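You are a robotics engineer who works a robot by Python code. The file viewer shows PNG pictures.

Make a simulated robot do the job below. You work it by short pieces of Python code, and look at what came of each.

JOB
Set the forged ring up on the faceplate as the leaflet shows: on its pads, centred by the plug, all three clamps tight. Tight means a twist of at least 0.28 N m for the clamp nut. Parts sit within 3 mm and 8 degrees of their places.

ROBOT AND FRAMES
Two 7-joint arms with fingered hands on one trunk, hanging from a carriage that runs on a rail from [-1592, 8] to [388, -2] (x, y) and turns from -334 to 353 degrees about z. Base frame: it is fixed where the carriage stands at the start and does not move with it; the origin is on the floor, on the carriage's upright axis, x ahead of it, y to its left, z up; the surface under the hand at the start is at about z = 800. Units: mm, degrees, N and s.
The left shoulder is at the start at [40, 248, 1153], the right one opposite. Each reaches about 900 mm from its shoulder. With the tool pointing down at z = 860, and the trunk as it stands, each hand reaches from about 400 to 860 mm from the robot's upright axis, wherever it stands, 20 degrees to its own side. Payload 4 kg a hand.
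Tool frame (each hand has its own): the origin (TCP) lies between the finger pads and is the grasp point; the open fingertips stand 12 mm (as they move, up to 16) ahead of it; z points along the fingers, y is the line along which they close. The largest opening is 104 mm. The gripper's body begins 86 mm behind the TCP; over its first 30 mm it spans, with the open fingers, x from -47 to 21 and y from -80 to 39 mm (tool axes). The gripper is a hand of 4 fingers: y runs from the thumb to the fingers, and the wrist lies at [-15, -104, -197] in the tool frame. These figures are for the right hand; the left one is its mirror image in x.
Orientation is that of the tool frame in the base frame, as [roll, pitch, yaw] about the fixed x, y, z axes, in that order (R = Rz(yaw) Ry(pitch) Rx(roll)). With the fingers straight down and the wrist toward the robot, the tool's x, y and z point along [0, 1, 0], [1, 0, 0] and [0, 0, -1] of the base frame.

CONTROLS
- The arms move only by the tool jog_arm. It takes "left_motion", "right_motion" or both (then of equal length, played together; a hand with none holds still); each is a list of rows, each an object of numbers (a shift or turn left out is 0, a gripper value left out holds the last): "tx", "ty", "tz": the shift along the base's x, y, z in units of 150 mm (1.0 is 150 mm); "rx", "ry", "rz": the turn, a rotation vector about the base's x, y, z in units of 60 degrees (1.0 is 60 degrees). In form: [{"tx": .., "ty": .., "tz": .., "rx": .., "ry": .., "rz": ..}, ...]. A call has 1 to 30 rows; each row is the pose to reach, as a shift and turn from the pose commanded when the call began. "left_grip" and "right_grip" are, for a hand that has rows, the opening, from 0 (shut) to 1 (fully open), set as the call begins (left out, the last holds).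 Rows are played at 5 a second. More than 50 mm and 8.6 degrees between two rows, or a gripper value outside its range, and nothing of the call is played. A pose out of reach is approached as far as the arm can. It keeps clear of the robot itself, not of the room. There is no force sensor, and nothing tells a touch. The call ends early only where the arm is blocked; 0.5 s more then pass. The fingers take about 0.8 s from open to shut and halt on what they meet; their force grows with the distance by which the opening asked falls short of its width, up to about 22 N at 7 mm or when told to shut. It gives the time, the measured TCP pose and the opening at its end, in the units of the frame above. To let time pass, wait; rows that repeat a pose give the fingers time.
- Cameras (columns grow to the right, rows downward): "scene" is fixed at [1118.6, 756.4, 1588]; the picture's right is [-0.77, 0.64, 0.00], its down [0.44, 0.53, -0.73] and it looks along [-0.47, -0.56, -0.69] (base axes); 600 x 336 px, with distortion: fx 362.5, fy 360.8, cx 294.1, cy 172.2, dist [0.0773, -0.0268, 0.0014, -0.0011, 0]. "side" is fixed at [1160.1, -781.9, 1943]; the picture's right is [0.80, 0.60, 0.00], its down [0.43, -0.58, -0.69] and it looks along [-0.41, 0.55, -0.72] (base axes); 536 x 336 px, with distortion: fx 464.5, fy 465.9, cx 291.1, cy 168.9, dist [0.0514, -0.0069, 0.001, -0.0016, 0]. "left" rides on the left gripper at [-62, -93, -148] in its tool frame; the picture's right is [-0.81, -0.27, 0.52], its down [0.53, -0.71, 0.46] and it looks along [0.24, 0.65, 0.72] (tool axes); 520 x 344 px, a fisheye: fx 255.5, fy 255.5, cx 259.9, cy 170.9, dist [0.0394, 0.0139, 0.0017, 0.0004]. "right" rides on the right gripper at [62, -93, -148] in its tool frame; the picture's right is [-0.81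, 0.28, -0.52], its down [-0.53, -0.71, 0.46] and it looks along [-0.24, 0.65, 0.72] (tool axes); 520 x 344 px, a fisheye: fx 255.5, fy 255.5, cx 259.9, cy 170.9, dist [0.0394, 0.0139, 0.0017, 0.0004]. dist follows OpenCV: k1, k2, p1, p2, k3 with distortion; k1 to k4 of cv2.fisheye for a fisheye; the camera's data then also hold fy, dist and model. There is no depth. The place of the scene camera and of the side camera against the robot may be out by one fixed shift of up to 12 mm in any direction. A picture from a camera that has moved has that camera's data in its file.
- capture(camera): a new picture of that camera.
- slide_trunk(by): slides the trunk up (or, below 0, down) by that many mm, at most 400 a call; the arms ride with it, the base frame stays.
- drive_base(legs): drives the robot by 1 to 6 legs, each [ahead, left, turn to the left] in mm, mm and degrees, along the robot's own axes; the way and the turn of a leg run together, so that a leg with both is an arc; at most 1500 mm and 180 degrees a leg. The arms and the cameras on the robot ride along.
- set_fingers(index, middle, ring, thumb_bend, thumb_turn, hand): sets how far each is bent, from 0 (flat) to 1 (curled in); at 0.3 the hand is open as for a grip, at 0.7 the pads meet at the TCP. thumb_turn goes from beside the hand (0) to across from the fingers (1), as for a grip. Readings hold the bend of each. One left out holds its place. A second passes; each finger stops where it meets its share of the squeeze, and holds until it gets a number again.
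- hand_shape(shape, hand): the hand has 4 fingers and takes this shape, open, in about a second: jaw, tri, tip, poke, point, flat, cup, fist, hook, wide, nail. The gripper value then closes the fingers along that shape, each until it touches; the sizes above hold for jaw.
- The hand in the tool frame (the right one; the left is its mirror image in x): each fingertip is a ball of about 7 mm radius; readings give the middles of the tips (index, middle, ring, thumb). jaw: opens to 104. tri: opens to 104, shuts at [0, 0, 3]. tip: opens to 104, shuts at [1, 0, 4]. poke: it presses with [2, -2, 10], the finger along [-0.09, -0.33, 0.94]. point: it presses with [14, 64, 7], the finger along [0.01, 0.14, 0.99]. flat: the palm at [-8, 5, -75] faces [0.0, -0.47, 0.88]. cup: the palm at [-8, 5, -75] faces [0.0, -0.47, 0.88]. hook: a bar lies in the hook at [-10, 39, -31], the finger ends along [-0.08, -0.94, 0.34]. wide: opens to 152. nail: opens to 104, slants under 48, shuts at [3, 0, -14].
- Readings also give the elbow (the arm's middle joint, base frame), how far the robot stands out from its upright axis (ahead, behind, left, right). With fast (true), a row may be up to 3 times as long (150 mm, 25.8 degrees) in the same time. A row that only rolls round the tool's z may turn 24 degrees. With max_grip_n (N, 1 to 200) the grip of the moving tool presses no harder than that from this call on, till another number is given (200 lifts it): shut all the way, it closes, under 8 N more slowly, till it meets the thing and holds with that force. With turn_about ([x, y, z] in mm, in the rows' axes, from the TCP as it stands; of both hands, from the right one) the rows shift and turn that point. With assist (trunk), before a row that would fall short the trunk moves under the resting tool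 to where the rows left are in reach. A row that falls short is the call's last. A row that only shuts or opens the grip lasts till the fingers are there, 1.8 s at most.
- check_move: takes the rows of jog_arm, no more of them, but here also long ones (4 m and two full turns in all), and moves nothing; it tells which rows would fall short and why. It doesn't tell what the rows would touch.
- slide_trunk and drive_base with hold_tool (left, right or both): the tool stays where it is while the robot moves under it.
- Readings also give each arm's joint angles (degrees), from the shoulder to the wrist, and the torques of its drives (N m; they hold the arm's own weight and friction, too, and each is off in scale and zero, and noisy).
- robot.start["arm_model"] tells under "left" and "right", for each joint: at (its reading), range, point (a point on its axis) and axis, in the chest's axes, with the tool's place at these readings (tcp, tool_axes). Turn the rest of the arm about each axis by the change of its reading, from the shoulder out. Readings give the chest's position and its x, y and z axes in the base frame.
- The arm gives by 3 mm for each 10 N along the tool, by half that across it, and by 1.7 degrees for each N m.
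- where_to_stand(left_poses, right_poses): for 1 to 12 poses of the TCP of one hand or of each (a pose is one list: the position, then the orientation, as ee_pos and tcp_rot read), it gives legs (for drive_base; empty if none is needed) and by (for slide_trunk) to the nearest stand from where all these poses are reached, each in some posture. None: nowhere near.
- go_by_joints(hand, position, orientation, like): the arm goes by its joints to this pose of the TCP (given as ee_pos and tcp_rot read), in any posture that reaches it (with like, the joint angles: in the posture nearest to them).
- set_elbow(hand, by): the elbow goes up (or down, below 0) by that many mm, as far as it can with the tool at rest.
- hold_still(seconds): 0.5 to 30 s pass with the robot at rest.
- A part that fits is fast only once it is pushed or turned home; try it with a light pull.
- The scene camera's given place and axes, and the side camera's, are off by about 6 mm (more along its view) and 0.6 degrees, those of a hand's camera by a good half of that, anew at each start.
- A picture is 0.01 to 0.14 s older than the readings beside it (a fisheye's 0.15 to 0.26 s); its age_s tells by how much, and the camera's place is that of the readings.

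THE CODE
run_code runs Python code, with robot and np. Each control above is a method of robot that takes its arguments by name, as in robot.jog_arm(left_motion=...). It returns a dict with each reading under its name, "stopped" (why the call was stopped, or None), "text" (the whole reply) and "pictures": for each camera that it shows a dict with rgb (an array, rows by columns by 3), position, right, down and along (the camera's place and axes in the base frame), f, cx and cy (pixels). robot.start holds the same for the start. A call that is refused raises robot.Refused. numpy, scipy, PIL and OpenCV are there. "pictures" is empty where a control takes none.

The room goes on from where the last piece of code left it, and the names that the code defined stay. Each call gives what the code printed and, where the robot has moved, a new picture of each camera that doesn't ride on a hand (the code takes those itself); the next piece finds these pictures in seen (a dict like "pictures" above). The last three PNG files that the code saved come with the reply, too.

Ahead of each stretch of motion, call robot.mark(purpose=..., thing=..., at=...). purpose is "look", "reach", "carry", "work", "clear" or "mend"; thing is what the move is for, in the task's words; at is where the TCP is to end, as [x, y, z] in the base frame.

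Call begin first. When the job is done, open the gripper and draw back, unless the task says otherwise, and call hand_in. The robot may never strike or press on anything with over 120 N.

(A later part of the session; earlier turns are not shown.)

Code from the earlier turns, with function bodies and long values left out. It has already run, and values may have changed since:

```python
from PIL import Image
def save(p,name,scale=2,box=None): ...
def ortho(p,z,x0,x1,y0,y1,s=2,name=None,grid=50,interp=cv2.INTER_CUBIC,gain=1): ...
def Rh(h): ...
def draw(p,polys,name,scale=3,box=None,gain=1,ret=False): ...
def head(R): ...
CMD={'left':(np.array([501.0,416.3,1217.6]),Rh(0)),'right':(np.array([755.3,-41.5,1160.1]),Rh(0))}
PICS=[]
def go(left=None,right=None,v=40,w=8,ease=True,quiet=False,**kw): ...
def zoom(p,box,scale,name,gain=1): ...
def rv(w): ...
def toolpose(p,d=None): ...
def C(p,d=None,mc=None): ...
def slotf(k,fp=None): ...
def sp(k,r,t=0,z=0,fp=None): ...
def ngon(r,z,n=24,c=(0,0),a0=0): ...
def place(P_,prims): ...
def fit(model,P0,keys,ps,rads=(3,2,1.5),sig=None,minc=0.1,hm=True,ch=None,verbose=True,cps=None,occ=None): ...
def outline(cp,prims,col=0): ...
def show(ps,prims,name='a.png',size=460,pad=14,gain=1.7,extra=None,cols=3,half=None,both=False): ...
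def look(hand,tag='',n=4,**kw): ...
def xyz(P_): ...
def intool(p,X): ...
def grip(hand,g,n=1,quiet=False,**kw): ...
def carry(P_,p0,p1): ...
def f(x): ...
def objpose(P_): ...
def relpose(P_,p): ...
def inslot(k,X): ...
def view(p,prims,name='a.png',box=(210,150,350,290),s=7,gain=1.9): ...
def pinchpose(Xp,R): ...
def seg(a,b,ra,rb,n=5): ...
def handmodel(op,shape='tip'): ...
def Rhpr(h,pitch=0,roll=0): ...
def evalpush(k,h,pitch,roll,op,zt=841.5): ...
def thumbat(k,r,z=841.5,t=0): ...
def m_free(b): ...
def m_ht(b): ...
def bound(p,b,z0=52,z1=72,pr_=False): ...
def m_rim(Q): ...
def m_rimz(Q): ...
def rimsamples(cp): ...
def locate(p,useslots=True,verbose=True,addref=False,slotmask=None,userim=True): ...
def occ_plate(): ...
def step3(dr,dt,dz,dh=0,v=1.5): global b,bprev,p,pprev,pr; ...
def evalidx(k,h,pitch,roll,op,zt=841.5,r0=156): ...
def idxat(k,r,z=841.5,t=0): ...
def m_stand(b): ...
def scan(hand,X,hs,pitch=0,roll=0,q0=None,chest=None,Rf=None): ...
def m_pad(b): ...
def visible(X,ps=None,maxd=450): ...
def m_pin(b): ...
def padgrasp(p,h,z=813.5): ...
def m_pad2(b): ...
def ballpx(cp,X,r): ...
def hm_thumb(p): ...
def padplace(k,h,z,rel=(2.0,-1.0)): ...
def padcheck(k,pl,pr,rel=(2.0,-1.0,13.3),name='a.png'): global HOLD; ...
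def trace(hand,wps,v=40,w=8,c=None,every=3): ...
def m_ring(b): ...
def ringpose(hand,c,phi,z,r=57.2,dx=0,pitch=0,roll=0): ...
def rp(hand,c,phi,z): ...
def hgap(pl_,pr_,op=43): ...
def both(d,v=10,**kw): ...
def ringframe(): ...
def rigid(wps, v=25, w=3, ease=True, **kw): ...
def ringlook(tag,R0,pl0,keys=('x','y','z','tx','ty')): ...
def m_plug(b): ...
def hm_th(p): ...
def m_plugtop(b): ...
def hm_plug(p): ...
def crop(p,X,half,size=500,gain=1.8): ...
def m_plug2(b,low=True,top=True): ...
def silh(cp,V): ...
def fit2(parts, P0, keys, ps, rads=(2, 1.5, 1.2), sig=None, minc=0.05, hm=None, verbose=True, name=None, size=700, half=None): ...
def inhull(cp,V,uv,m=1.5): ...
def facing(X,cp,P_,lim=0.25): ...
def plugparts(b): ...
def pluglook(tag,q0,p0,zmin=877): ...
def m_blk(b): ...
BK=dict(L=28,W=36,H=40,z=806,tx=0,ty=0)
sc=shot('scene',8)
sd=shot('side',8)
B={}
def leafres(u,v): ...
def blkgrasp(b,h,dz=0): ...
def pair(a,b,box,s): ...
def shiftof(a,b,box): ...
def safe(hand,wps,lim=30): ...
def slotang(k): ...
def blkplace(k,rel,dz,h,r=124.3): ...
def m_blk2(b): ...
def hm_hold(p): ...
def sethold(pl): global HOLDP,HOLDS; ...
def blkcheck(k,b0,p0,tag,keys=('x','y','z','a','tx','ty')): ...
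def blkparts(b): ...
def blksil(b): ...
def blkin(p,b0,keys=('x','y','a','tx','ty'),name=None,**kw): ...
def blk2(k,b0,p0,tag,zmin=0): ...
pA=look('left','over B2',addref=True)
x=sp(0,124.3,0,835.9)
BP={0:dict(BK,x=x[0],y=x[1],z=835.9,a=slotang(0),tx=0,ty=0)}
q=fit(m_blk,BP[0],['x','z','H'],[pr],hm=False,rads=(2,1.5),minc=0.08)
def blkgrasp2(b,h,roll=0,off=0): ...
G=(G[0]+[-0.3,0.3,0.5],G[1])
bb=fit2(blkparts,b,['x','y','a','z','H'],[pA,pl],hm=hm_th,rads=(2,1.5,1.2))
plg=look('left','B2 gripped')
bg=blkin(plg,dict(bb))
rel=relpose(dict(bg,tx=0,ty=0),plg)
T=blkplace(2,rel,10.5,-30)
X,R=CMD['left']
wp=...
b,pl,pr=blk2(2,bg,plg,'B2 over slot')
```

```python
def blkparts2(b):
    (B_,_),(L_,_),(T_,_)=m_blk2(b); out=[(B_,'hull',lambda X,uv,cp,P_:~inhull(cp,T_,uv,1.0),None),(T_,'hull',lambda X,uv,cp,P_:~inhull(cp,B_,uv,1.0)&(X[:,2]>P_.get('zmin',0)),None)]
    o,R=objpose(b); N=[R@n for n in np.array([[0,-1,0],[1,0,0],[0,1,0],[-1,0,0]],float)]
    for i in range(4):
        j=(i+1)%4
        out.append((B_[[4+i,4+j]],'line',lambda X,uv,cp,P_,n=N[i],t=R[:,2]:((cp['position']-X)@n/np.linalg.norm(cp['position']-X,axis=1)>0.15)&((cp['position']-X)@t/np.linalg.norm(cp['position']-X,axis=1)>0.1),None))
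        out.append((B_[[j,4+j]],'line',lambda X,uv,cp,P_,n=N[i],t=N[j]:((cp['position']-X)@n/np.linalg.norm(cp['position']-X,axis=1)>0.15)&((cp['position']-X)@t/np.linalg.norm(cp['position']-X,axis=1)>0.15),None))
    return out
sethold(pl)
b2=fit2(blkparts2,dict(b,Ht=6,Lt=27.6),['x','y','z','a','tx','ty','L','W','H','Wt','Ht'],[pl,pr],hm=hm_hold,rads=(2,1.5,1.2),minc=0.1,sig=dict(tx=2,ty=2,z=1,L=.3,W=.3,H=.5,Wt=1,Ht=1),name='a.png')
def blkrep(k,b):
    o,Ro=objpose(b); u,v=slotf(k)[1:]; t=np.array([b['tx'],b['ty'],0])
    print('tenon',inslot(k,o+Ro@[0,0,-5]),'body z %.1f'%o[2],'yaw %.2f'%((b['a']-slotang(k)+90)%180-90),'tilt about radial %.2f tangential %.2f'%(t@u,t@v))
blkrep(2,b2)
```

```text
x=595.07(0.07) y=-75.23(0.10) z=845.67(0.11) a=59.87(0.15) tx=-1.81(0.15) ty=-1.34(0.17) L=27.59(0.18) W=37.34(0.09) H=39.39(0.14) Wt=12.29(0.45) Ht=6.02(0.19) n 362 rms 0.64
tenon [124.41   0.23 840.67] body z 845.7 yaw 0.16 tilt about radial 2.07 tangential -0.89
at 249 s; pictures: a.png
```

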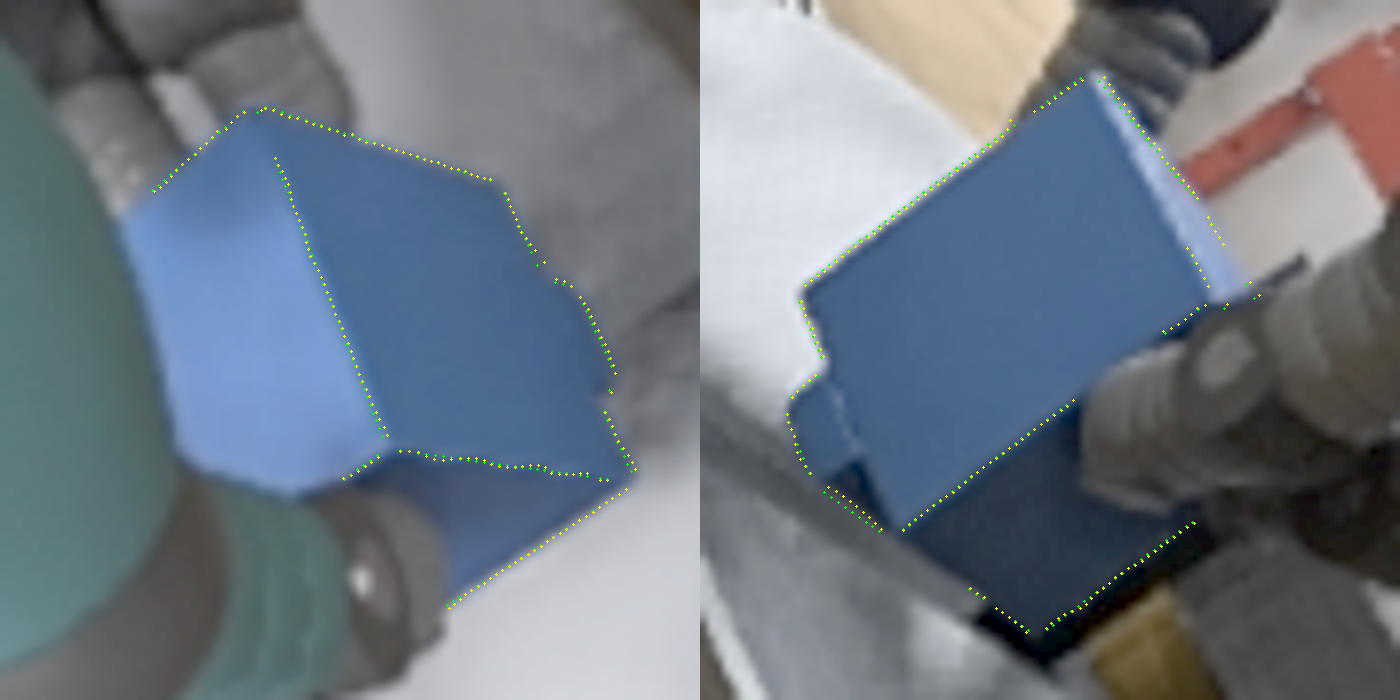

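```python
BK.update(L=27.6,W=37.5,H=39.5,Wt=12.3,Ht=6.0,Lt=27.4,z=806.0)
def seat(k,b,pl,dzs,h,r=124.3,v=3,hand='left'):
    rel=relpose(b,pl); Xa,Ra=toolpose(pl); Xc,Rc=CMD[hand]; wp=[]
    for dz in dzs:
        X,R=blkplace(k,rel,dz,h,r); wp.append((X+(Xc-Xa),(Rc@Ra.T)@R))
    print('shift',wp[-1][0]-Xc); go(**{hand:wp},v=v,w=2)
seat(2,b2,pl,[7.5,0.6],-30)
def blk3(k,b0,p0,tag,zmin=836.5):
    pl=look('left',tag); pr=look('right',tag); sethold(pl)
    b=fit2(blkparts2,dict(carry(b0,p0,pl),zmin=zmin,**{k_:BK[k_] for k_ in ('L','W','H','Wt','Ht','Lt')}),['x','y','z','a','tx','ty'],[pl,pr],hm=hm_hold,rads=(3,2,1.5,1.2),minc=0.1,sig=dict(tx=2,ty=2,z=1),name='a.png')
    blkrep(k,b); return b,pl,pr
b,pl,pr=blk3(2,b2,pl,'B2 down')
```

```text
shift [ 0.77 -1.04 -9.26]
t 250.4 left [595.6 -78.1 870.9] h -29.0 open 30.2 err [0.5  0.39 0.23] [-0.17 -0.01  0.29] 
     q [54.7, 11.7, -84.7, 97.0, 19.5, -81.3, 51.0] elb [428.1, 283.6, 1077.2] chest [120.4, -0.2, 1262.1] 
     tips [[-9.6, 21.8, 3.0], [7.8, 22.3, 3.9], [25.3, -5.1, -65.9], [0.2, -25.9, 2.6]] turn [140.0, -70.0]
pic 160 tex 106 edges 22 rms 0.73 tool [595.65 -79.1  870.53] -cmd [ 0.55 -0.61 -0.15] sd [0.09 0.11 0.12] rot [-0.23  0.15  0.16]
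pic 161 tex 27 edges 109 rms 0.90 tool [ 733.72 -137.4   898.71] -cmd [-1.28  0.6   0.71] sd [0.17 0.14 0.08] rot [ 0.12  0.15 -0.03]
x=595.03(0.07) y=-75.63(0.08) z=836.33(0.06) a=59.74(0.15) tx=0.42(0.14) ty=-0.67(0.15) n 364 rms 0.67
tenon [124.63   0.25 831.33] body z 836.3 yaw 0.03 tilt about radial 0.37 tangential 0.70
at 250 s; pictures: scene, side, a.png
```

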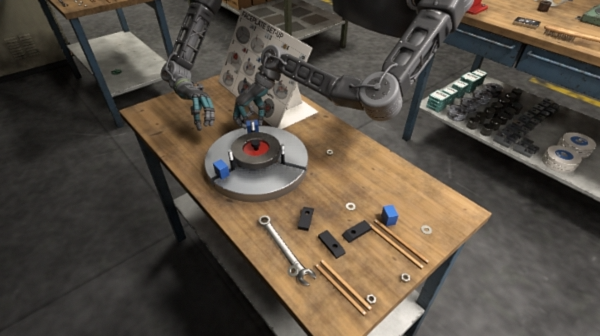

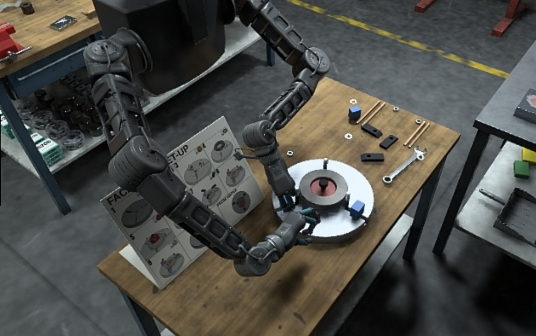

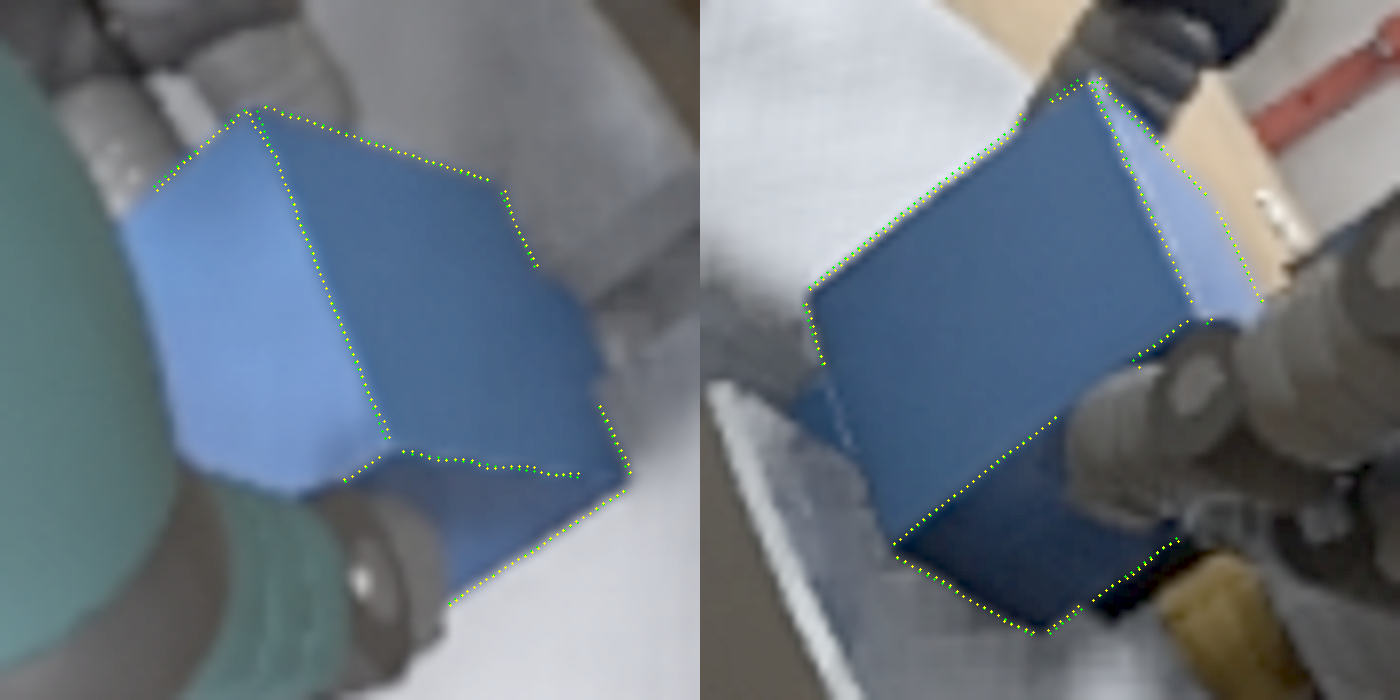

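```python
X,R=CMD['left']; BP[2]=b
B[1].update(BK); G=blkgrasp2(B[1],63); print(G[0],head(G[1]))
wp=[(X+[0,0,12],R,10),(X+[-2,-2,56],R,25),((565,120,935),Rhpr(10,0,5)),((530,350,905),50),(G[0]+[0,0,30],G[1])]
print(safe('left',wp))
robot.mark(purpose='clear',thing='second blue block',at=[float(v) for v in wp[1][0]])
grip('left',0.52,quiet=True)
go(left=wp[:2],ease=False,quiet=True)
robot.mark(purpose='reach',thing='third blue block',at=[float(v) for v in G[0]])
go(left=wp[2:],v=42)
pA=look('left','over B1',addref=True); pr=look('right','B2 placed')
B[1]=fit2(blkparts,B[1],['x','y','a'],[pA],hm=hm_th,rads=(4,3,2,1.5,1.2),name='a.png')
q=fit2(blkparts2,dict(BP[2],zmin=836.5),['x','y','z','a','tx','ty'],[pr],rads=(2,1.5,1.2),minc=0.1,sig=dict(tx=1,ty=1,z=1,x=1,y=1),name='b.png'); blkrep(2,q); save(pA,'l.png')
```

```text
[520.  446.7 839.4] 62.888696243406926
51.00708499851905
t 256.9 left [521.3 446.3 869.5] h 62.8 open 54.8 err [ 1.3 -0.4  0.1] [ 0.04 -0.13 -0.09] 
     q [24.9, 81.7, -56.4, 123.5, 29.5, -82.8, 115.6] elb [205.2, 563.7, 1202.9] chest [121.1, -0.1, 1262.4] 
     tips [[-8.7, 33.8, 3.8], [9.4, 34.4, 3.6], [24.7, -7.3, -54.8], [0.5, -35.5, 3.0]] turn [70.0, -70.0]
pic 162 tex 137 edges 0 rms 0.57 tool [521.85 447.81 869.7 ] -cmd [1.84 1.11 0.3 ] sd [0.05 0.07 0.05] rot [ 0.01 -0.12 -0.06]
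pic 163 tex 30 edges 116 rms 0.97 tool [ 733.51 -137.46  898.86] -cmd [-1.49  0.54  0.86] sd [0.17 0.14 0.07] rot [ 0.05  0.09 -0.01]
x=520.82(0.05) y=446.97(0.06) a=-29.50(0.25) n 197 rms 0.67
x=594.49(0.12) y=-74.53(0.38) z=835.94(0.10) a=59.44(0.18) tx=0.45(0.21) ty=-0.32(0.15) n 256 rms 0.47
tenon [123.97  -0.8  830.94] body z 835.9 yaw -0.28 tilt about radial 0.05 tangential 0.55
at 257 s; pictures: scene, side, a.png, b.png, l.png
```

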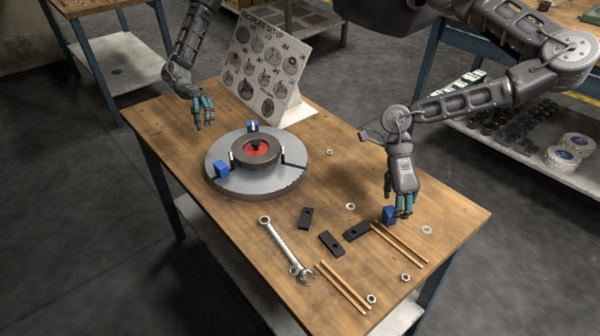

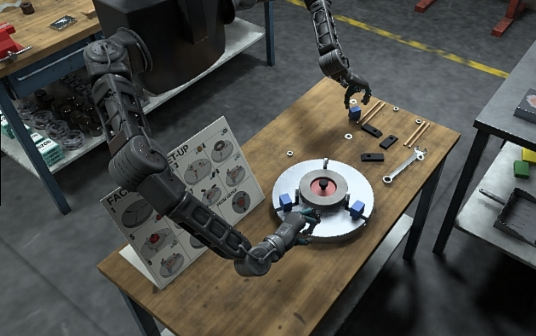

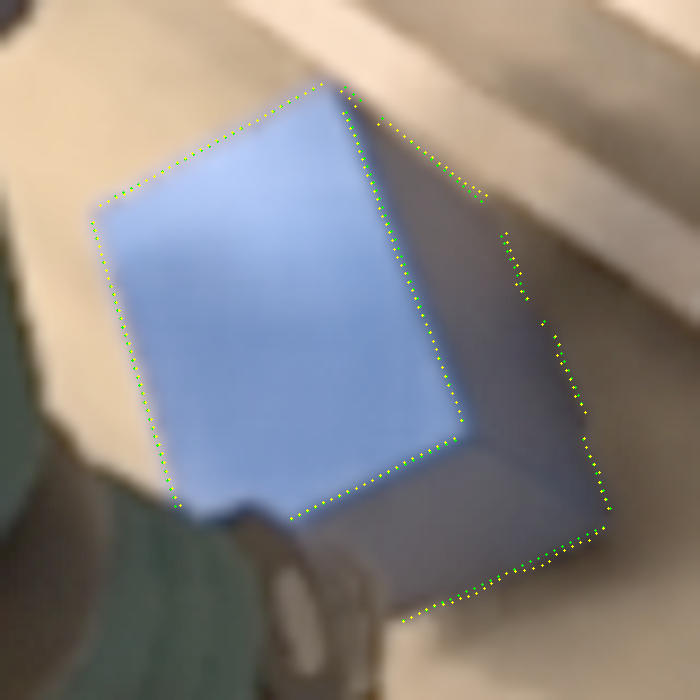

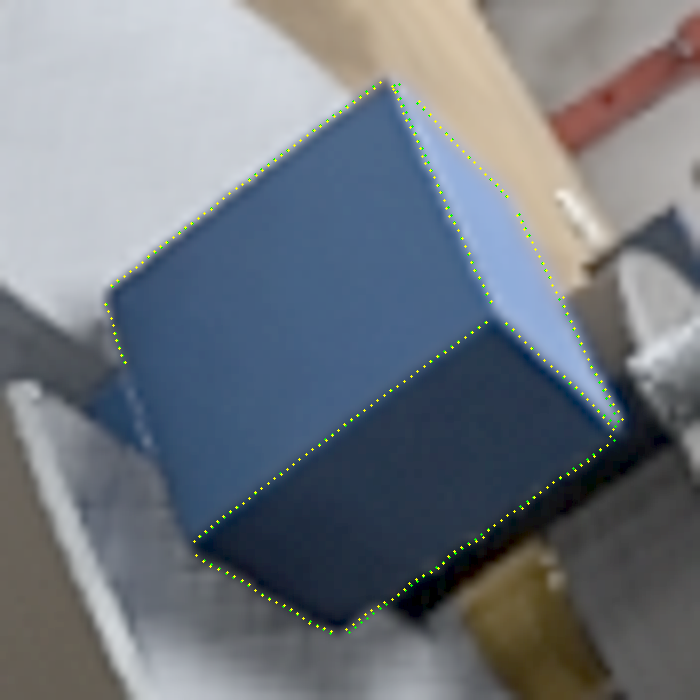

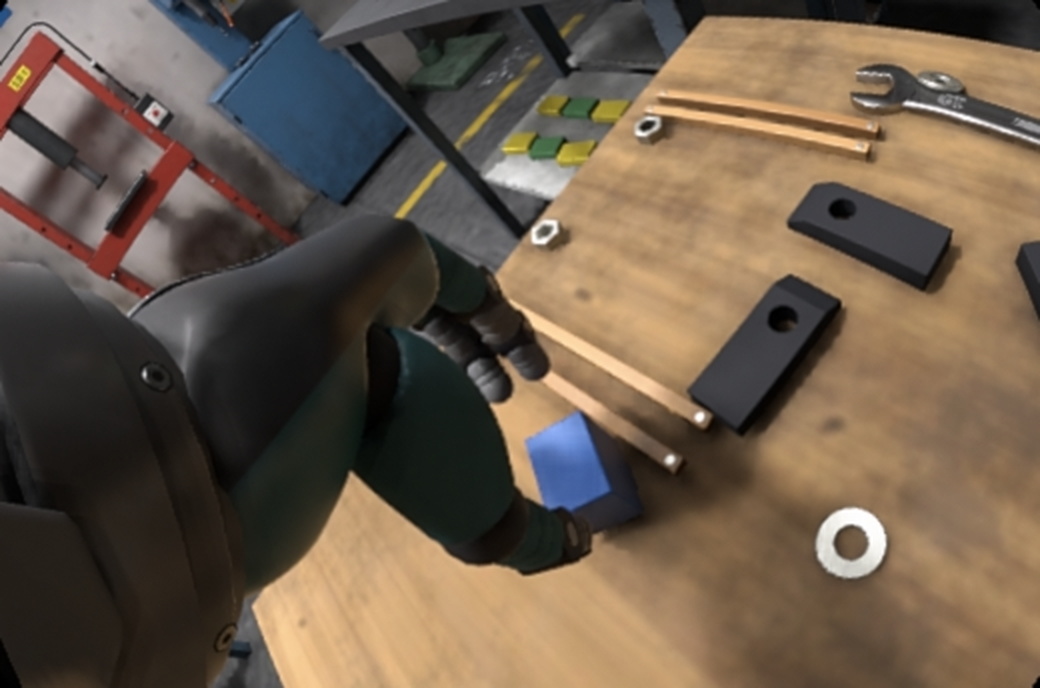

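```python
G=blkgrasp2(B[1],63); G=(G[0]-[1.3,0.8,0],G[1])
go(left=[(*G,11)],quiet=True)
pl=look('left','B1 around'); b=fit2(blkparts,B[1],['x','y','a'],[pl],hm=hm_th,rads=(2,1.5,1.2)); off=intool(pl,xyz(b)+[0,0,30]); print(off)
assert np.abs(off[:2]).max()<2
grip('left',0,max_grip_n=10)
plg=look('left','B1 gripped'); bg=fit2(blkparts2,b,['x','y','a','tx','ty'],[plg],hm=hm_th,rads=(2,1.5,1.2),minc=0.1,sig=dict(tx=1,ty=1),name='b.png')
rel=relpose(dict(bg,tx=0,ty=0),plg); print(rel[0])
T=blkplace(1,rel,11,30); print(T[0],head(T[1]))
X,R=CMD['left']
wp=[(X+[0,0,25],R,15),(X+[8,-40,58],R),(T[0]+[-14,28,24],T[1]),(T[0]+[0,0,14],T[1],15),(*T,10)]
print(safe('left',wp))
robot.mark(purpose='carry',thing='third blue block into slot 1',at=[float(v) for v in T[0]-[0,0,11]])
go(left=wp,v=42)
b,pl,pr=blk3(1,bg,plg,'B1 over slot',zmin=0)
```

```text
pic 164 tex 148 edges 0 rms 0.52 tool [519.83 447.13 839.43] -cmd [0.31 0.96 0.03] sd [0.03 0.03 0.03] rot [-0.04 -0.09  0.23]
x=520.97(0.06) y=446.86(0.07) a=-28.79(0.27) n 174 rms 0.94
[-1.12  0.32  3.43]
t 260.6 left [520.1 447.5 840.3] h 60.7 open 31.0 err [0.58 1.33 0.9 ] [-0.01 -0.22  0.2 ] 
     q [22.7, 79.7, -58.1, 120.7, 25.4, -79.3, 115.8] elb [205.1, 560.2, 1193.0] chest [121.1, 0.0, 1262.4] 
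     tips [[-9.3, 21.5, 4.3], [9.7, 23.1, 4.2], [24.6, -6.5, -64.0], [0.8, -25.2, 3.5]] turn [70.0, -80.0]
pic 165 tex 147 edges 0 rms 0.53 tool [520.02 447.2  839.59] -cmd [0.5  1.03 0.19] sd [0.03 0.04 0.03] rot [-0.05 -0.12  0.25]
x=520.12(0.08) y=446.06(0.12) a=-30.00(0.23) tx=1.05(0.20) ty=-0.02(0.15) n 153 rms 0.67
[-0.57 -0.96 33.59]
[596.59 141.15 880.49] 30.466677109357608
150.68909133242633
t 264.1 left [597.7 141.9 878.4] h 30.1 open 30.6 err [ 1.11  0.75 -2.09] [-0.06 -0.24 -0.37] 
     q [41.8, 37.6, -69.3, 115.8, 14.7, -99.5, 94.9] elb [352.0, 422.5, 1065.1] chest [120.0, -0.5, 1262.0] 
     tips [[-9.3, 21.5, 4.3], [9.7, 23.1, 4.2], [26.5, -5.0, -64.5], [0.8, -25.2, 3.5]] turn [260.0, -70.0]
pic 166 tex 67 edges 73 rms 0.59 tool [596.46 140.35 879.15] -cmd [-0.13 -0.8  -1.35] sd [0.07 0.07 0.08] rot [-0.04 -0.15 -0.22]
pic 167 tex 31 edges 116 rms 0.89 tool [ 733.74 -137.47  898.75] -cmd [-1.26  0.53  0.75] sd [0.17 0.14 0.07] rot [0.05 0.13 0.03]
x=593.99(0.15) y=136.98(0.17) z=848.13(0.24) a=-59.68(0.19) tx=-0.27(0.18) ty=0.05(0.21) n 219 rms 0.85
tenon [122.61   3.4  843.13] body z 848.1 yaw 0.60 tilt about radial 0.18 tangential 0.21
at 264 s; pictures: scene, side, b.png, a.png
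```

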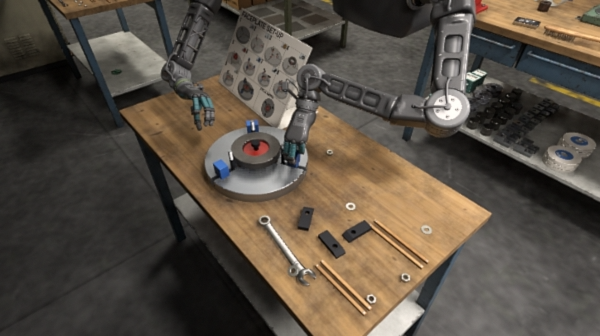

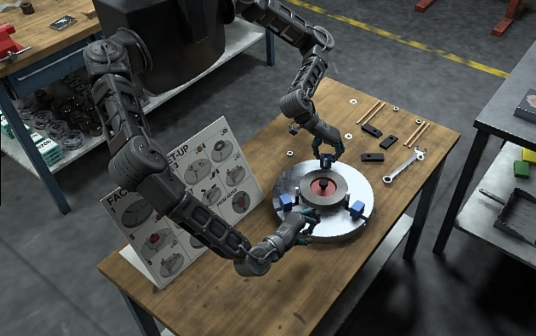

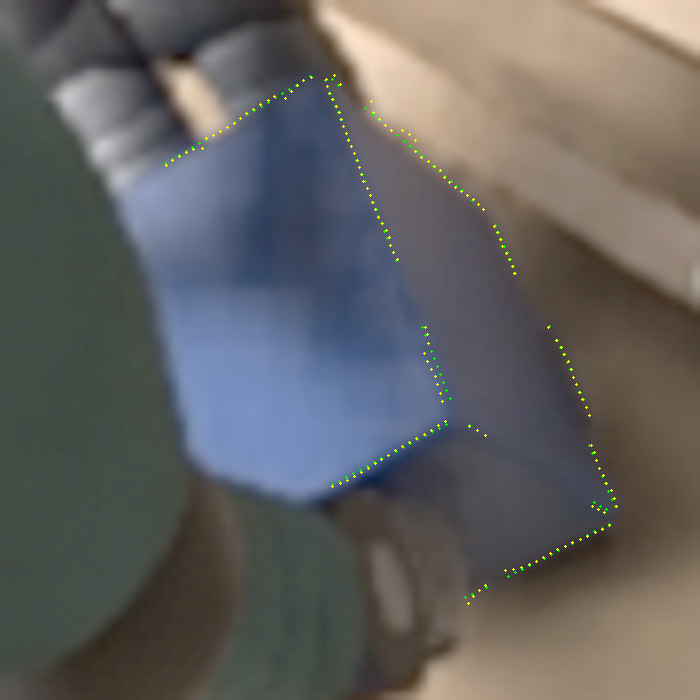

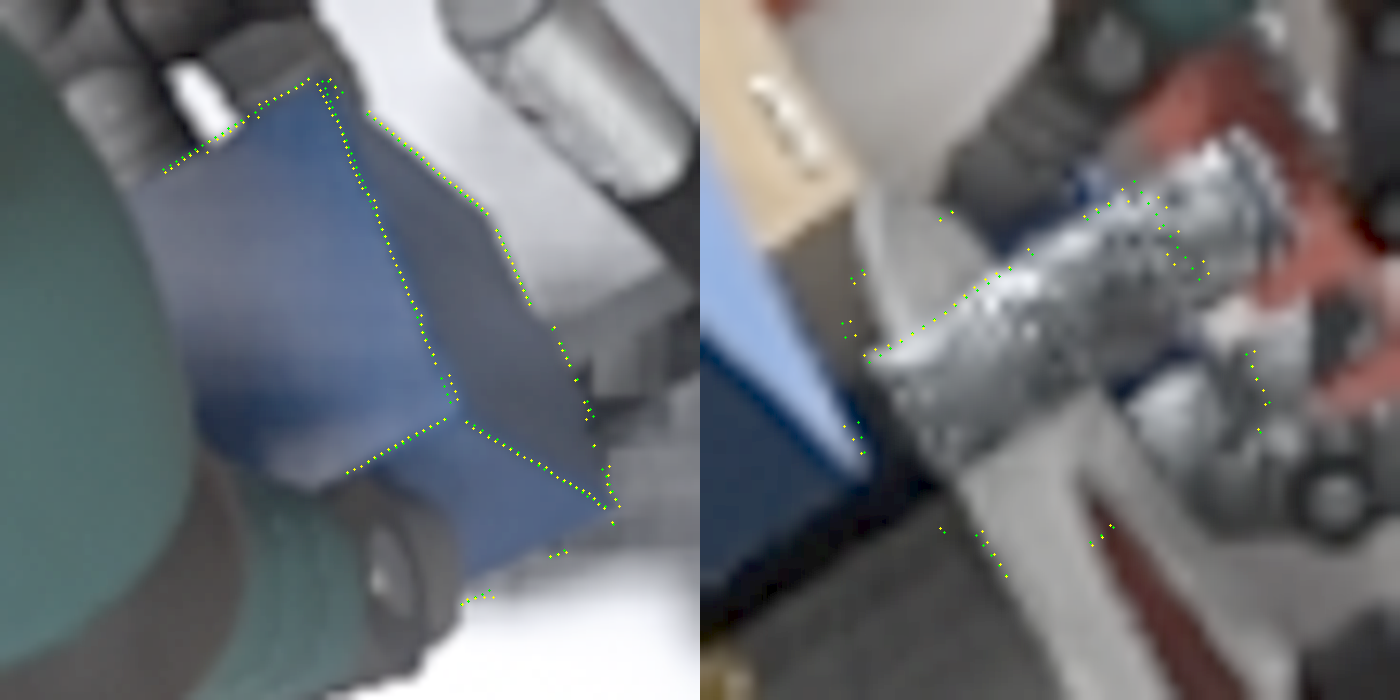

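```python
b0=dict(carry(bg,plg,pl),zmin=0); blkrep(1,b0)
b=fit2(blkparts,b0,['x','y','a','tx','ty'],[pl],hm=hm_th,rads=(2,1.5,1.2),minc=0.1,sig=dict(tx=1.5,ty=1.5)); blkrep(1,b)
b=fit2(blkparts2,b,['x','y','a','tx','ty'],[pl],hm=hm_th,rads=(1.5,1.2),minc=0.1,sig=dict(tx=1.5,ty=1.5)); blkrep(1,b)
sl=[(sp(1,np.array([81.7,160.]),t,835.9),1) for t in (-6.75,6.75)]
draw(C(pl),outline(C(pl),m_blk2(b))+sl,'a.png',7,(220,160,370,300),1.7)
```

```text
tenon [123.64   0.35 840.55] body z 845.6 yaw -0.22 tilt about radial -1.03 tangential -0.39
x=595.62(0.14) y=139.17(0.15) a=-59.23(0.37) tx=0.78(0.22) ty=-1.00(0.22) n 110 rms 0.68
tenon [123.73   0.77 840.56] body z 845.6 yaw 1.06 tilt about radial -1.26 tangential -0.19
x=595.77(0.12) y=138.96(0.11) a=-60.22(0.19) tx=0.41(0.18) ty=-1.18(0.20) n 167 rms 0.72
tenon [123.44   0.74 840.56] body z 845.6 yaw 0.06 tilt about radial -1.23 tangential 0.23
at 264 s; pictures: a.png
```

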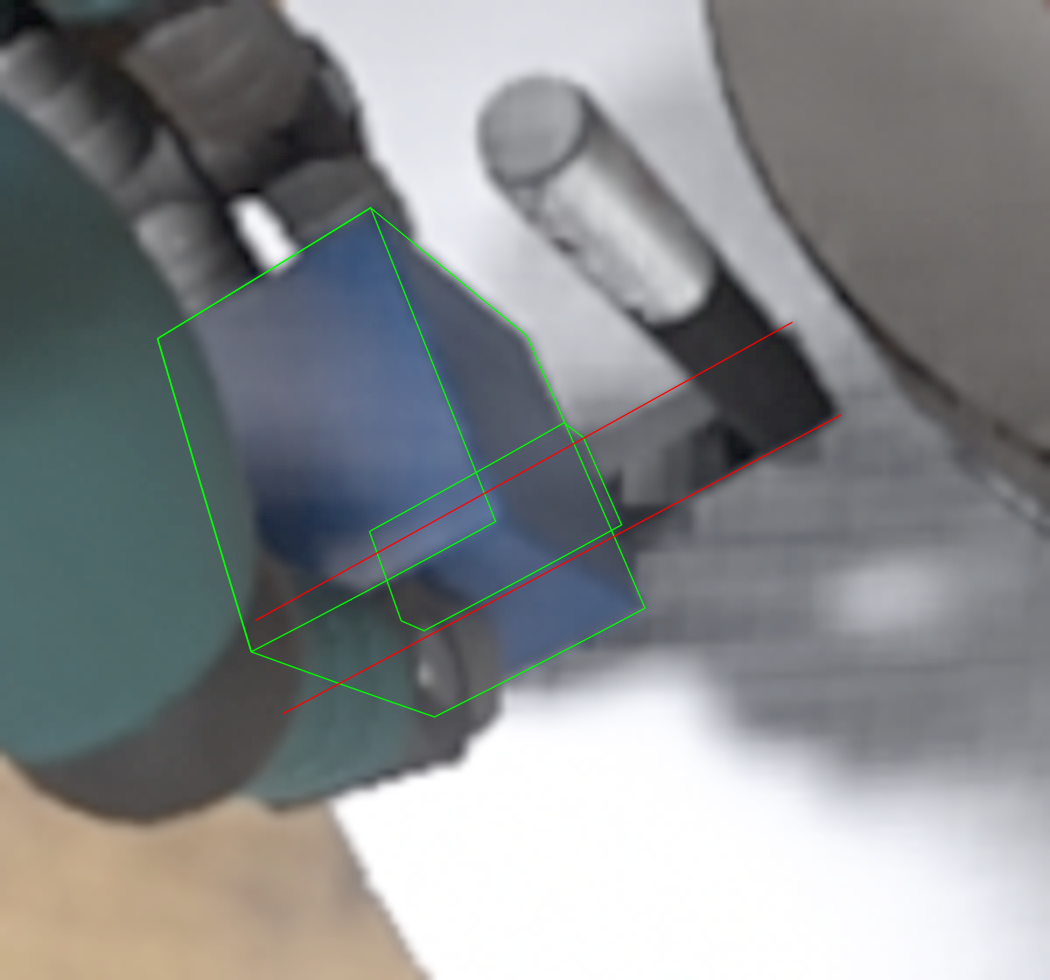

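```python
seat(1,b,pl,[7.8,0.5],30)
pl0=pl; pl=look('left','B1 down')
b=fit2(blkparts2,dict(carry(b,pl0,pl),zmin=836.5),['x','y','a','tx','ty'],[pl],hm=hm_th,rads=(2,1.5,1.2),minc=0.1,sig=dict(tx=1.5,ty=1.5)); blkrep(1,b)
draw(C(pl),outline(C(pl),m_blk2(b))+sl,'a.png',7,(220,160,370,300),1.7)
Image.fromarray(pair(pl0,pl,(240,180,330,270),8)).save('b.png')
```

```text
shift [ 1.02  1.38 -9.19]
t 265.6 left [596.7 141.5 870.5] h 30.2 open 30.7 err [-0.91 -1.03 -0.81] [-0.13 -0.2  -0.2 ] 
     q [41.3, 37.7, -68.9, 114.7, 15.7, -98.5, 94.4] elb [349.3, 421.8, 1061.7] chest [120.0, -0.5, 1262.0] 
     tips [[-9.9, 22.6, 3.7], [9.7, 21.7, 3.8], [26.5, -5.0, -64.5], [0.6, -26.4, 3.1]] turn [260.0, -70.0]
pic 168 tex 63 edges 70 rms 0.58 tool [597.27 142.22 871.28] -cmd [-0.34 -0.32 -0.03] sd [0.07 0.07 0.08] rot [-0.11 -0.12 -0.14]
x=595.80(0.11) y=140.47(0.13) a=-60.58(0.19) tx=-0.26(0.20) ty=0.04(0.19) n 152 rms 0.67
tenon [124.74   0.1  832.72] body z 837.7 yaw -0.30 tilt about radial 0.16 tangential 0.21
at 266 s; pictures: scene, side, a.png, b.png
```

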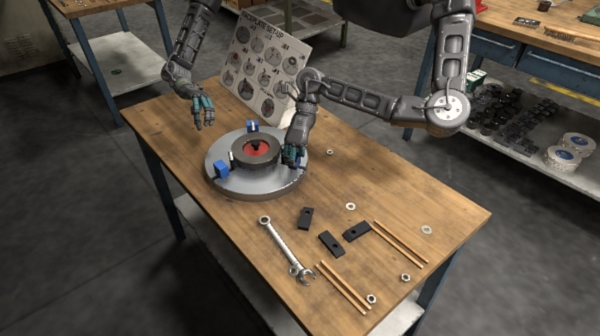

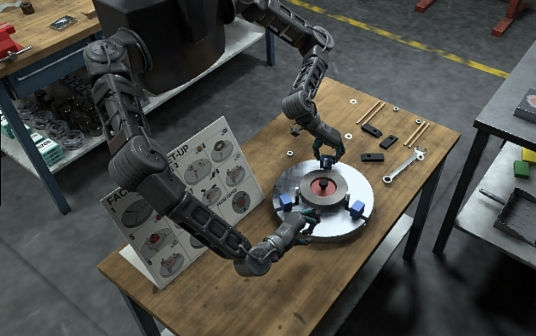

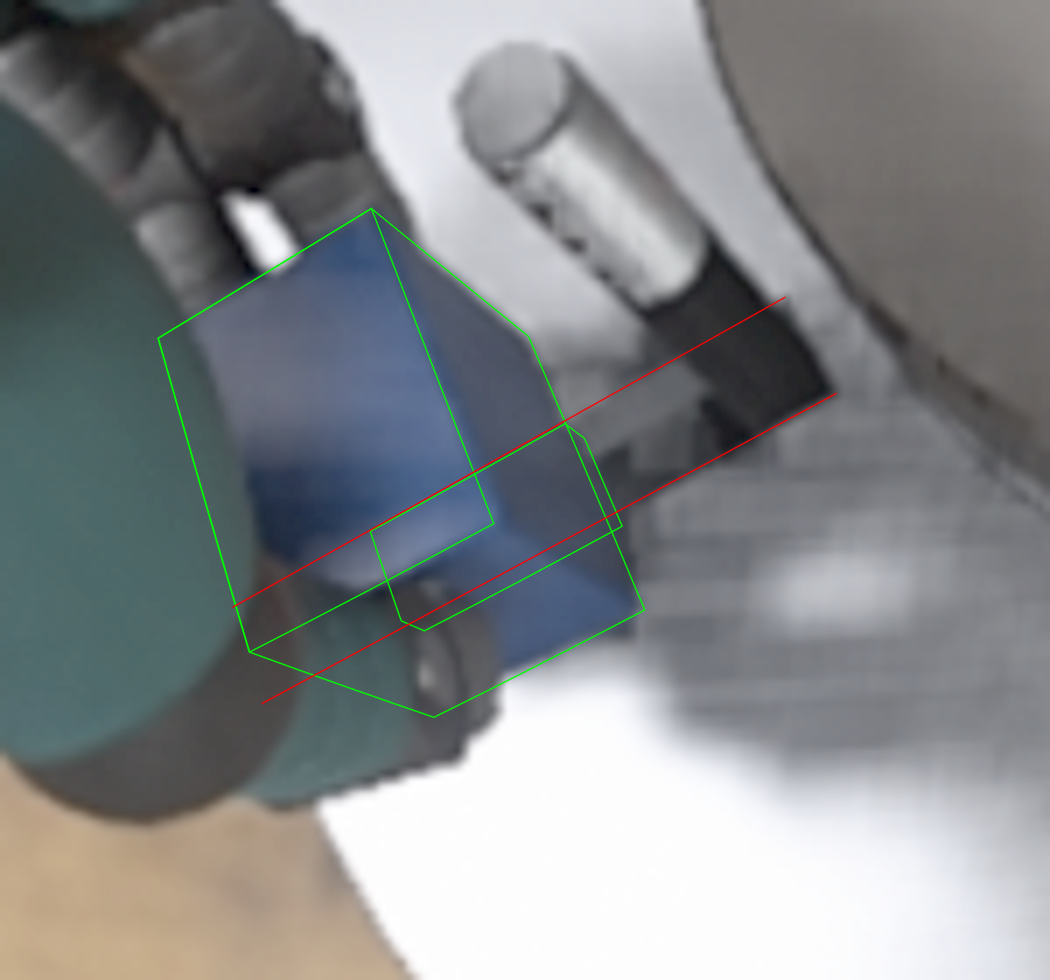

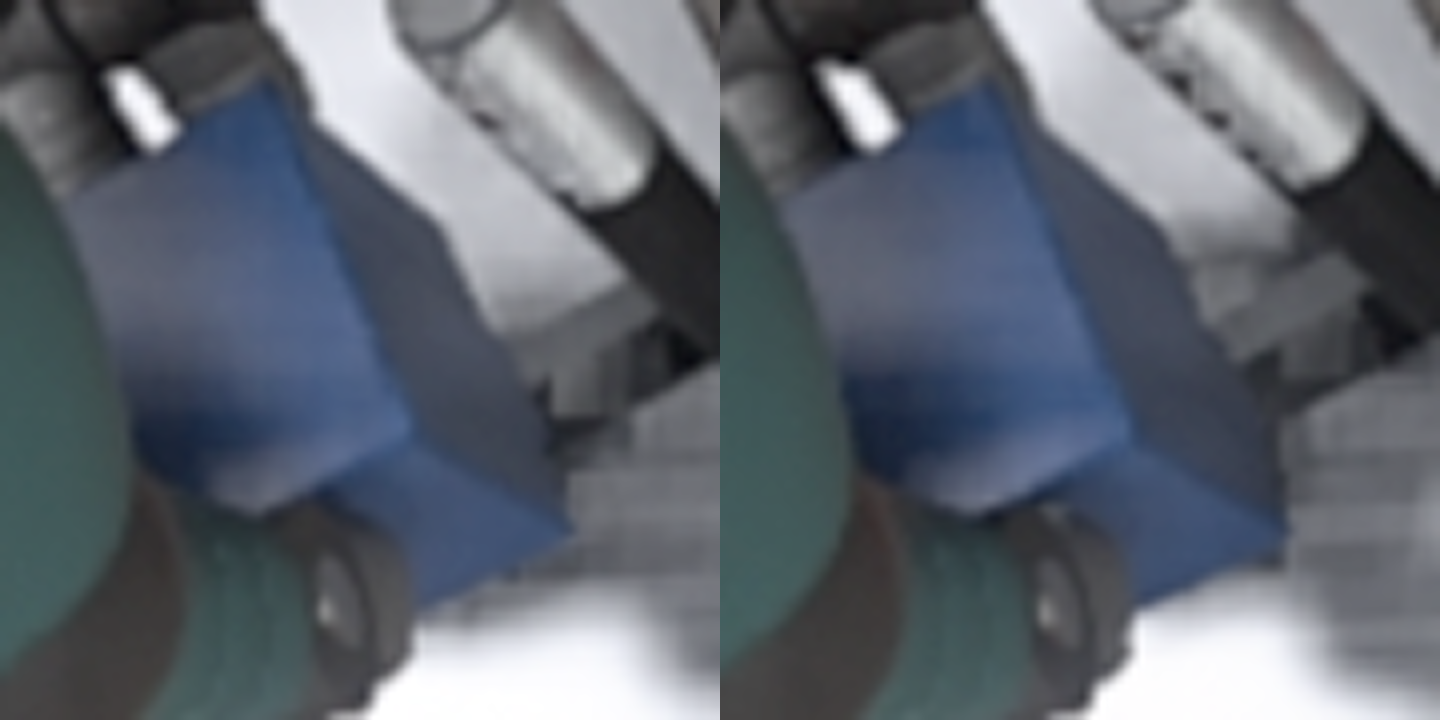

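```python
def strapV(b):
    w=b['W']/2; prof=[(-b['Ln'],0),(b['Lh'],0),(b['Lh'],b['H']),(-b['xb'],b['H']),(-b['Ln'],b['hn'])]
    return np.array([[x,y,z] for y in (-w,w) for x,z in prof],float)
def m_strap(b):
    V=strapV(b); return place(b,[(V,'hull'),(V[[2,3,8,7]],'loop'),(ngon(b['rh'],b['H'],24),'loop')])
def strapparts(b):
    (V,_),(Tp,_),(Hl,_)=m_strap(b); o,R=objpose(b)
    def vis(n): return lambda X,uv,cp,P_:((cp['position']-X)@(R@np.array(n,float))/np.linalg.norm(cp['position']-X,axis=1)>0.15)
    return [(V,'hull',None,None),(Hl,'loop',lambda X,uv,cp,P_:np.full(len(X),cp['position'][2]>P_['z']+80 and not P_.get('nohole')),None),
            (V[[2,3]],'line',vis([0,-1,0]),None),(V[[7,8]],'line',vis([0,1,0]),None),(V[[2,7]],'line',vis([1,0,0]),None),(V[[3,8]],'line',None,None)]
SK=dict(z=800,W=30,H=12,Ln=25,Lh=51,xb=14,hn=5,rh=6.6,tx=0,ty=0)
ST={1:dict(SK,x=675.2,y=289.9,a=37),2:dict(SK,x=693.7,y=416.2,a=-95),3:dict(SK,x=625.9,y=415.1,a=177)}
for k in ST: print(k,visible(xyz(ST[k])+[0,0,12],maxd=380))
ST[3]=fit2(strapparts,ST[3],['x','y','a','W','H','Ln','Lh','xb','hn','rh'],[PICS[i] for i in (162,164,165)],hm=hm_th,rads=(4,3,2,1.5,1.2),minc=0.1,name='a.png',size=500)
ST[2]=fit2(strapparts,ST[2],['x','y','a','W','H','Ln','Lh','xb','hn','rh'],[PICS[i] for i in (91,162,164)],hm=hm_th,rads=(4,3,2,1.5,1.2),minc=0.1,name='b.png',size=500)
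ST[1]=fit2(strapparts,ST[1],['x','y','a','W','H','Ln','Lh','xb','hn','rh'],[PICS[i] for i in (97,164)],hm=hm_th,rads=(4,3,2,1.5,1.2),minc=0.1,name='c.png',size=500)
```

```text
1 [(50, 'l', 312), (60, 'l', 312), (61, 'l', 309), (62, 'l', 313), (97, 'l', 224)]
2 [(90, 'l', 344), (91, 'l', 343), (162, 'l', 272), (164, 'l', 254), (165, 'l', 254)]
3 [(10, 'l', 376), (13, 'l', 325), (14, 'l', 325), (15, 'l', 324), (17, 'l', 324), (20, 'l', 343), (23, 'l', 343), (162, 'l', 238), (164, 'l', 216), (165, 'l', 216)]
x=626.16(0.14) y=416.05(0.09) a=179.13(0.10) W=31.21(0.13) H=15.31(0.21) Ln=30.21(0.53) Lh=51.69(0.13) xb=12.25(0.12) hn=0.33(0.78) rh=6.77(0.05) n 731 rms 1.08
x=695.27(0.07) y=417.56(0.13) a=-96.58(0.08) W=29.87(0.08) H=12.83(0.09) Ln=25.18(0.26) Lh=52.39(0.14) xb=18.17(0.27) hn=5.91(0.36) rh=6.72(0.10) n 745 rms 0.43
x=675.92(0.18) y=289.93(0.10) a=36.26(0.10) W=29.74(0.11) H=12.77(0.20) Ln=25.81(0.20) Lh=52.05(0.19) xb=13.29(1.25) hn=5.40(0.78) rh=7.10(0.10) n 346 rms 0.45
at 266 s; pictures: a.png, b.png, c.png
```

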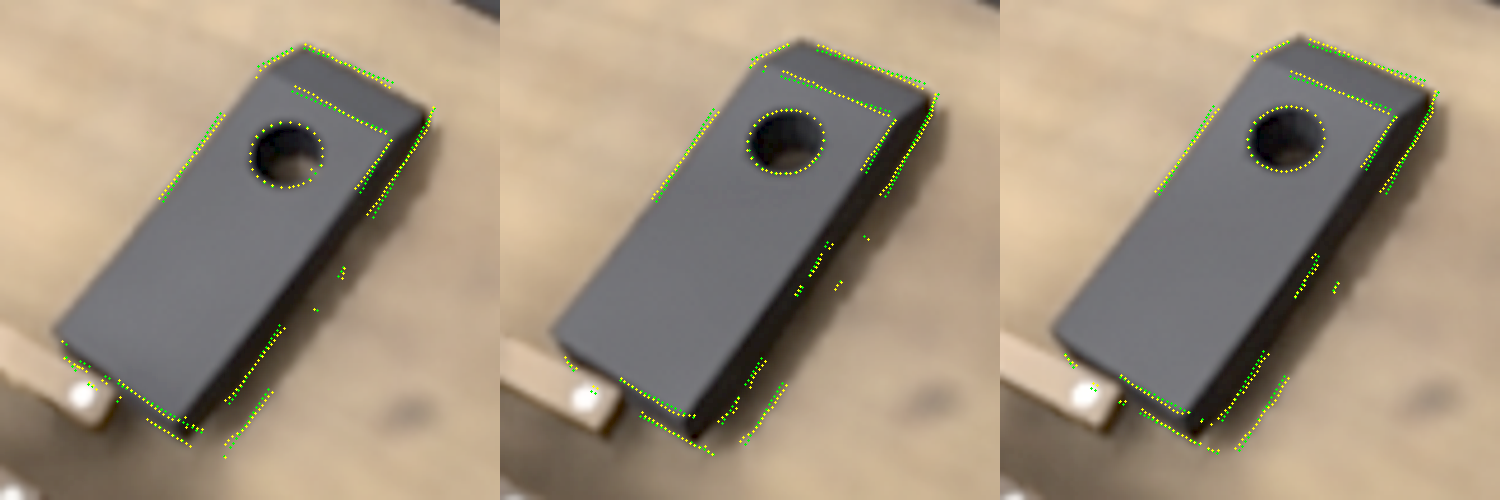

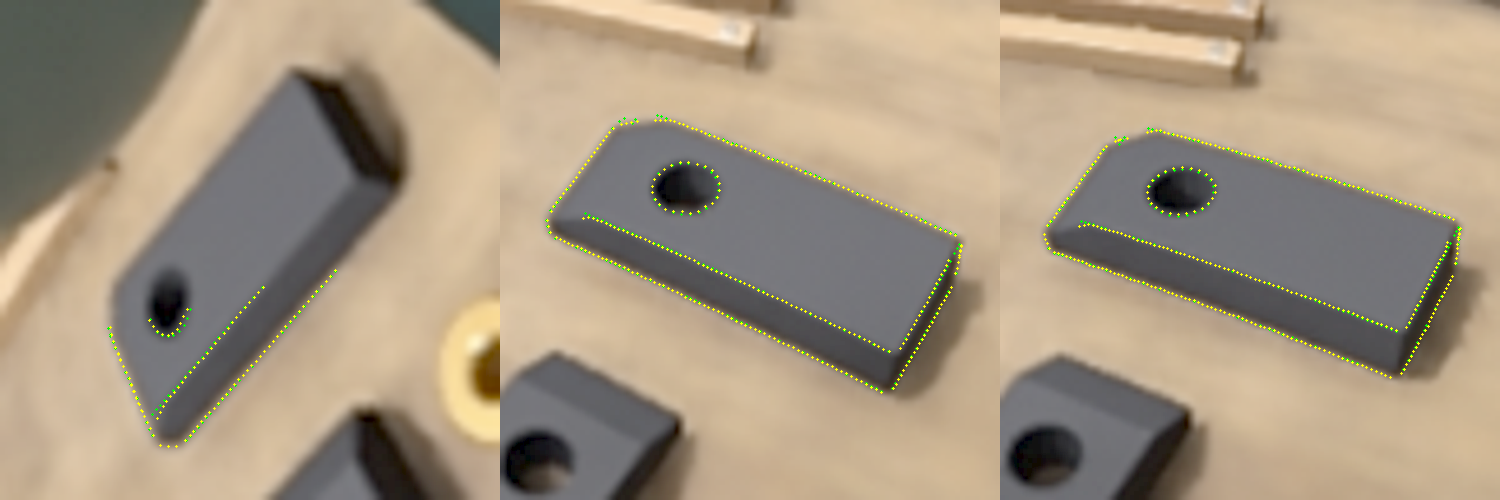

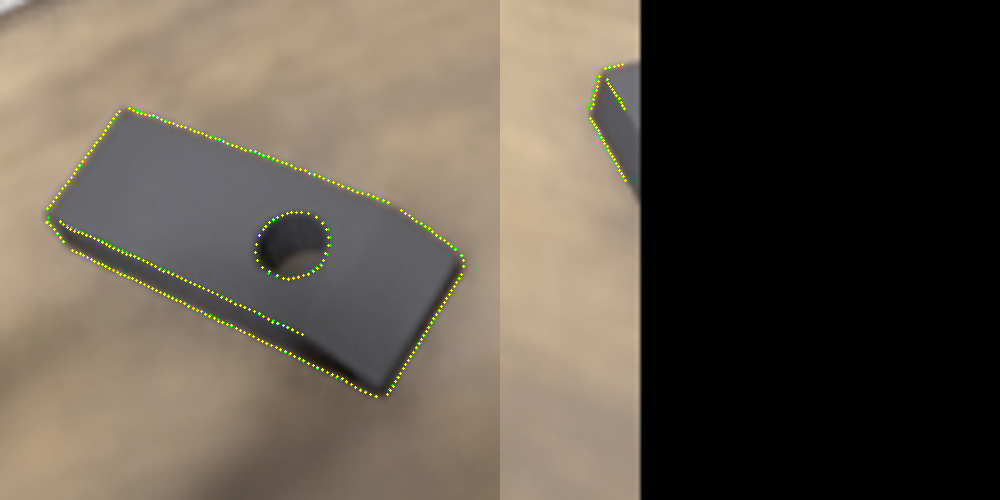

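```python
SK.update(W=29.8,H=12.8,Ln=25.5,Lh=52.2,xb=13,hn=5.5,rh=6.9)
ST[3]=fit2(strapparts,dict(SK,x=627,y=416.5,a=170),['x','y','a'],[PICS[i] for i in (162,164,165)],hm=hm_th,rads=(4,3,2,1.5,1.2),minc=0.1)
ST[3]=fit2(strapparts,ST[3],['x','y','a','W','H','Ln','Lh','xb','hn','rh'],[PICS[i] for i in (162,164,165)],hm=hm_th,rads=(1.5,1.2),minc=0.1,name='a.png',size=500)
for k,ids in ((1,(97,)),(2,(91,162,164)),(3,(162,164,165))):
    ST[k]=fit2(strapparts,dict(ST[k],**SK),['x','y','a'],[PICS[i] for i in ids],hm=hm_th,rads=(2,1.5,1.2),minc=0.1)
ortho(C(PICS[164]),808,530,860,330,600,3.5,'o.png',gain=1.4)
```

```text
x=627.54(0.03) y=417.00(0.03) a=173.16(0.05) n 1138 rms 0.60
x=626.95(0.09) y=416.69(0.04) a=173.33(0.06) W=29.47(0.06) H=13.84(0.11) Ln=25.80(0.23) Lh=51.79(0.09) xb=12.88(0.09) hn=6.01(0.36) rh=6.83(0.05) n 1136 rms 0.46
x=675.75(0.06) y=289.81(0.05) a=36.41(0.10) n 301 rms 0.43
x=695.25(0.04) y=417.41(0.04) a=-96.59(0.08) n 723 rms 0.41
x=627.54(0.03) y=417.00(0.03) a=173.16(0.05) n 1138 rms 0.60
at 266 s; pictures: a.png, o.png
```

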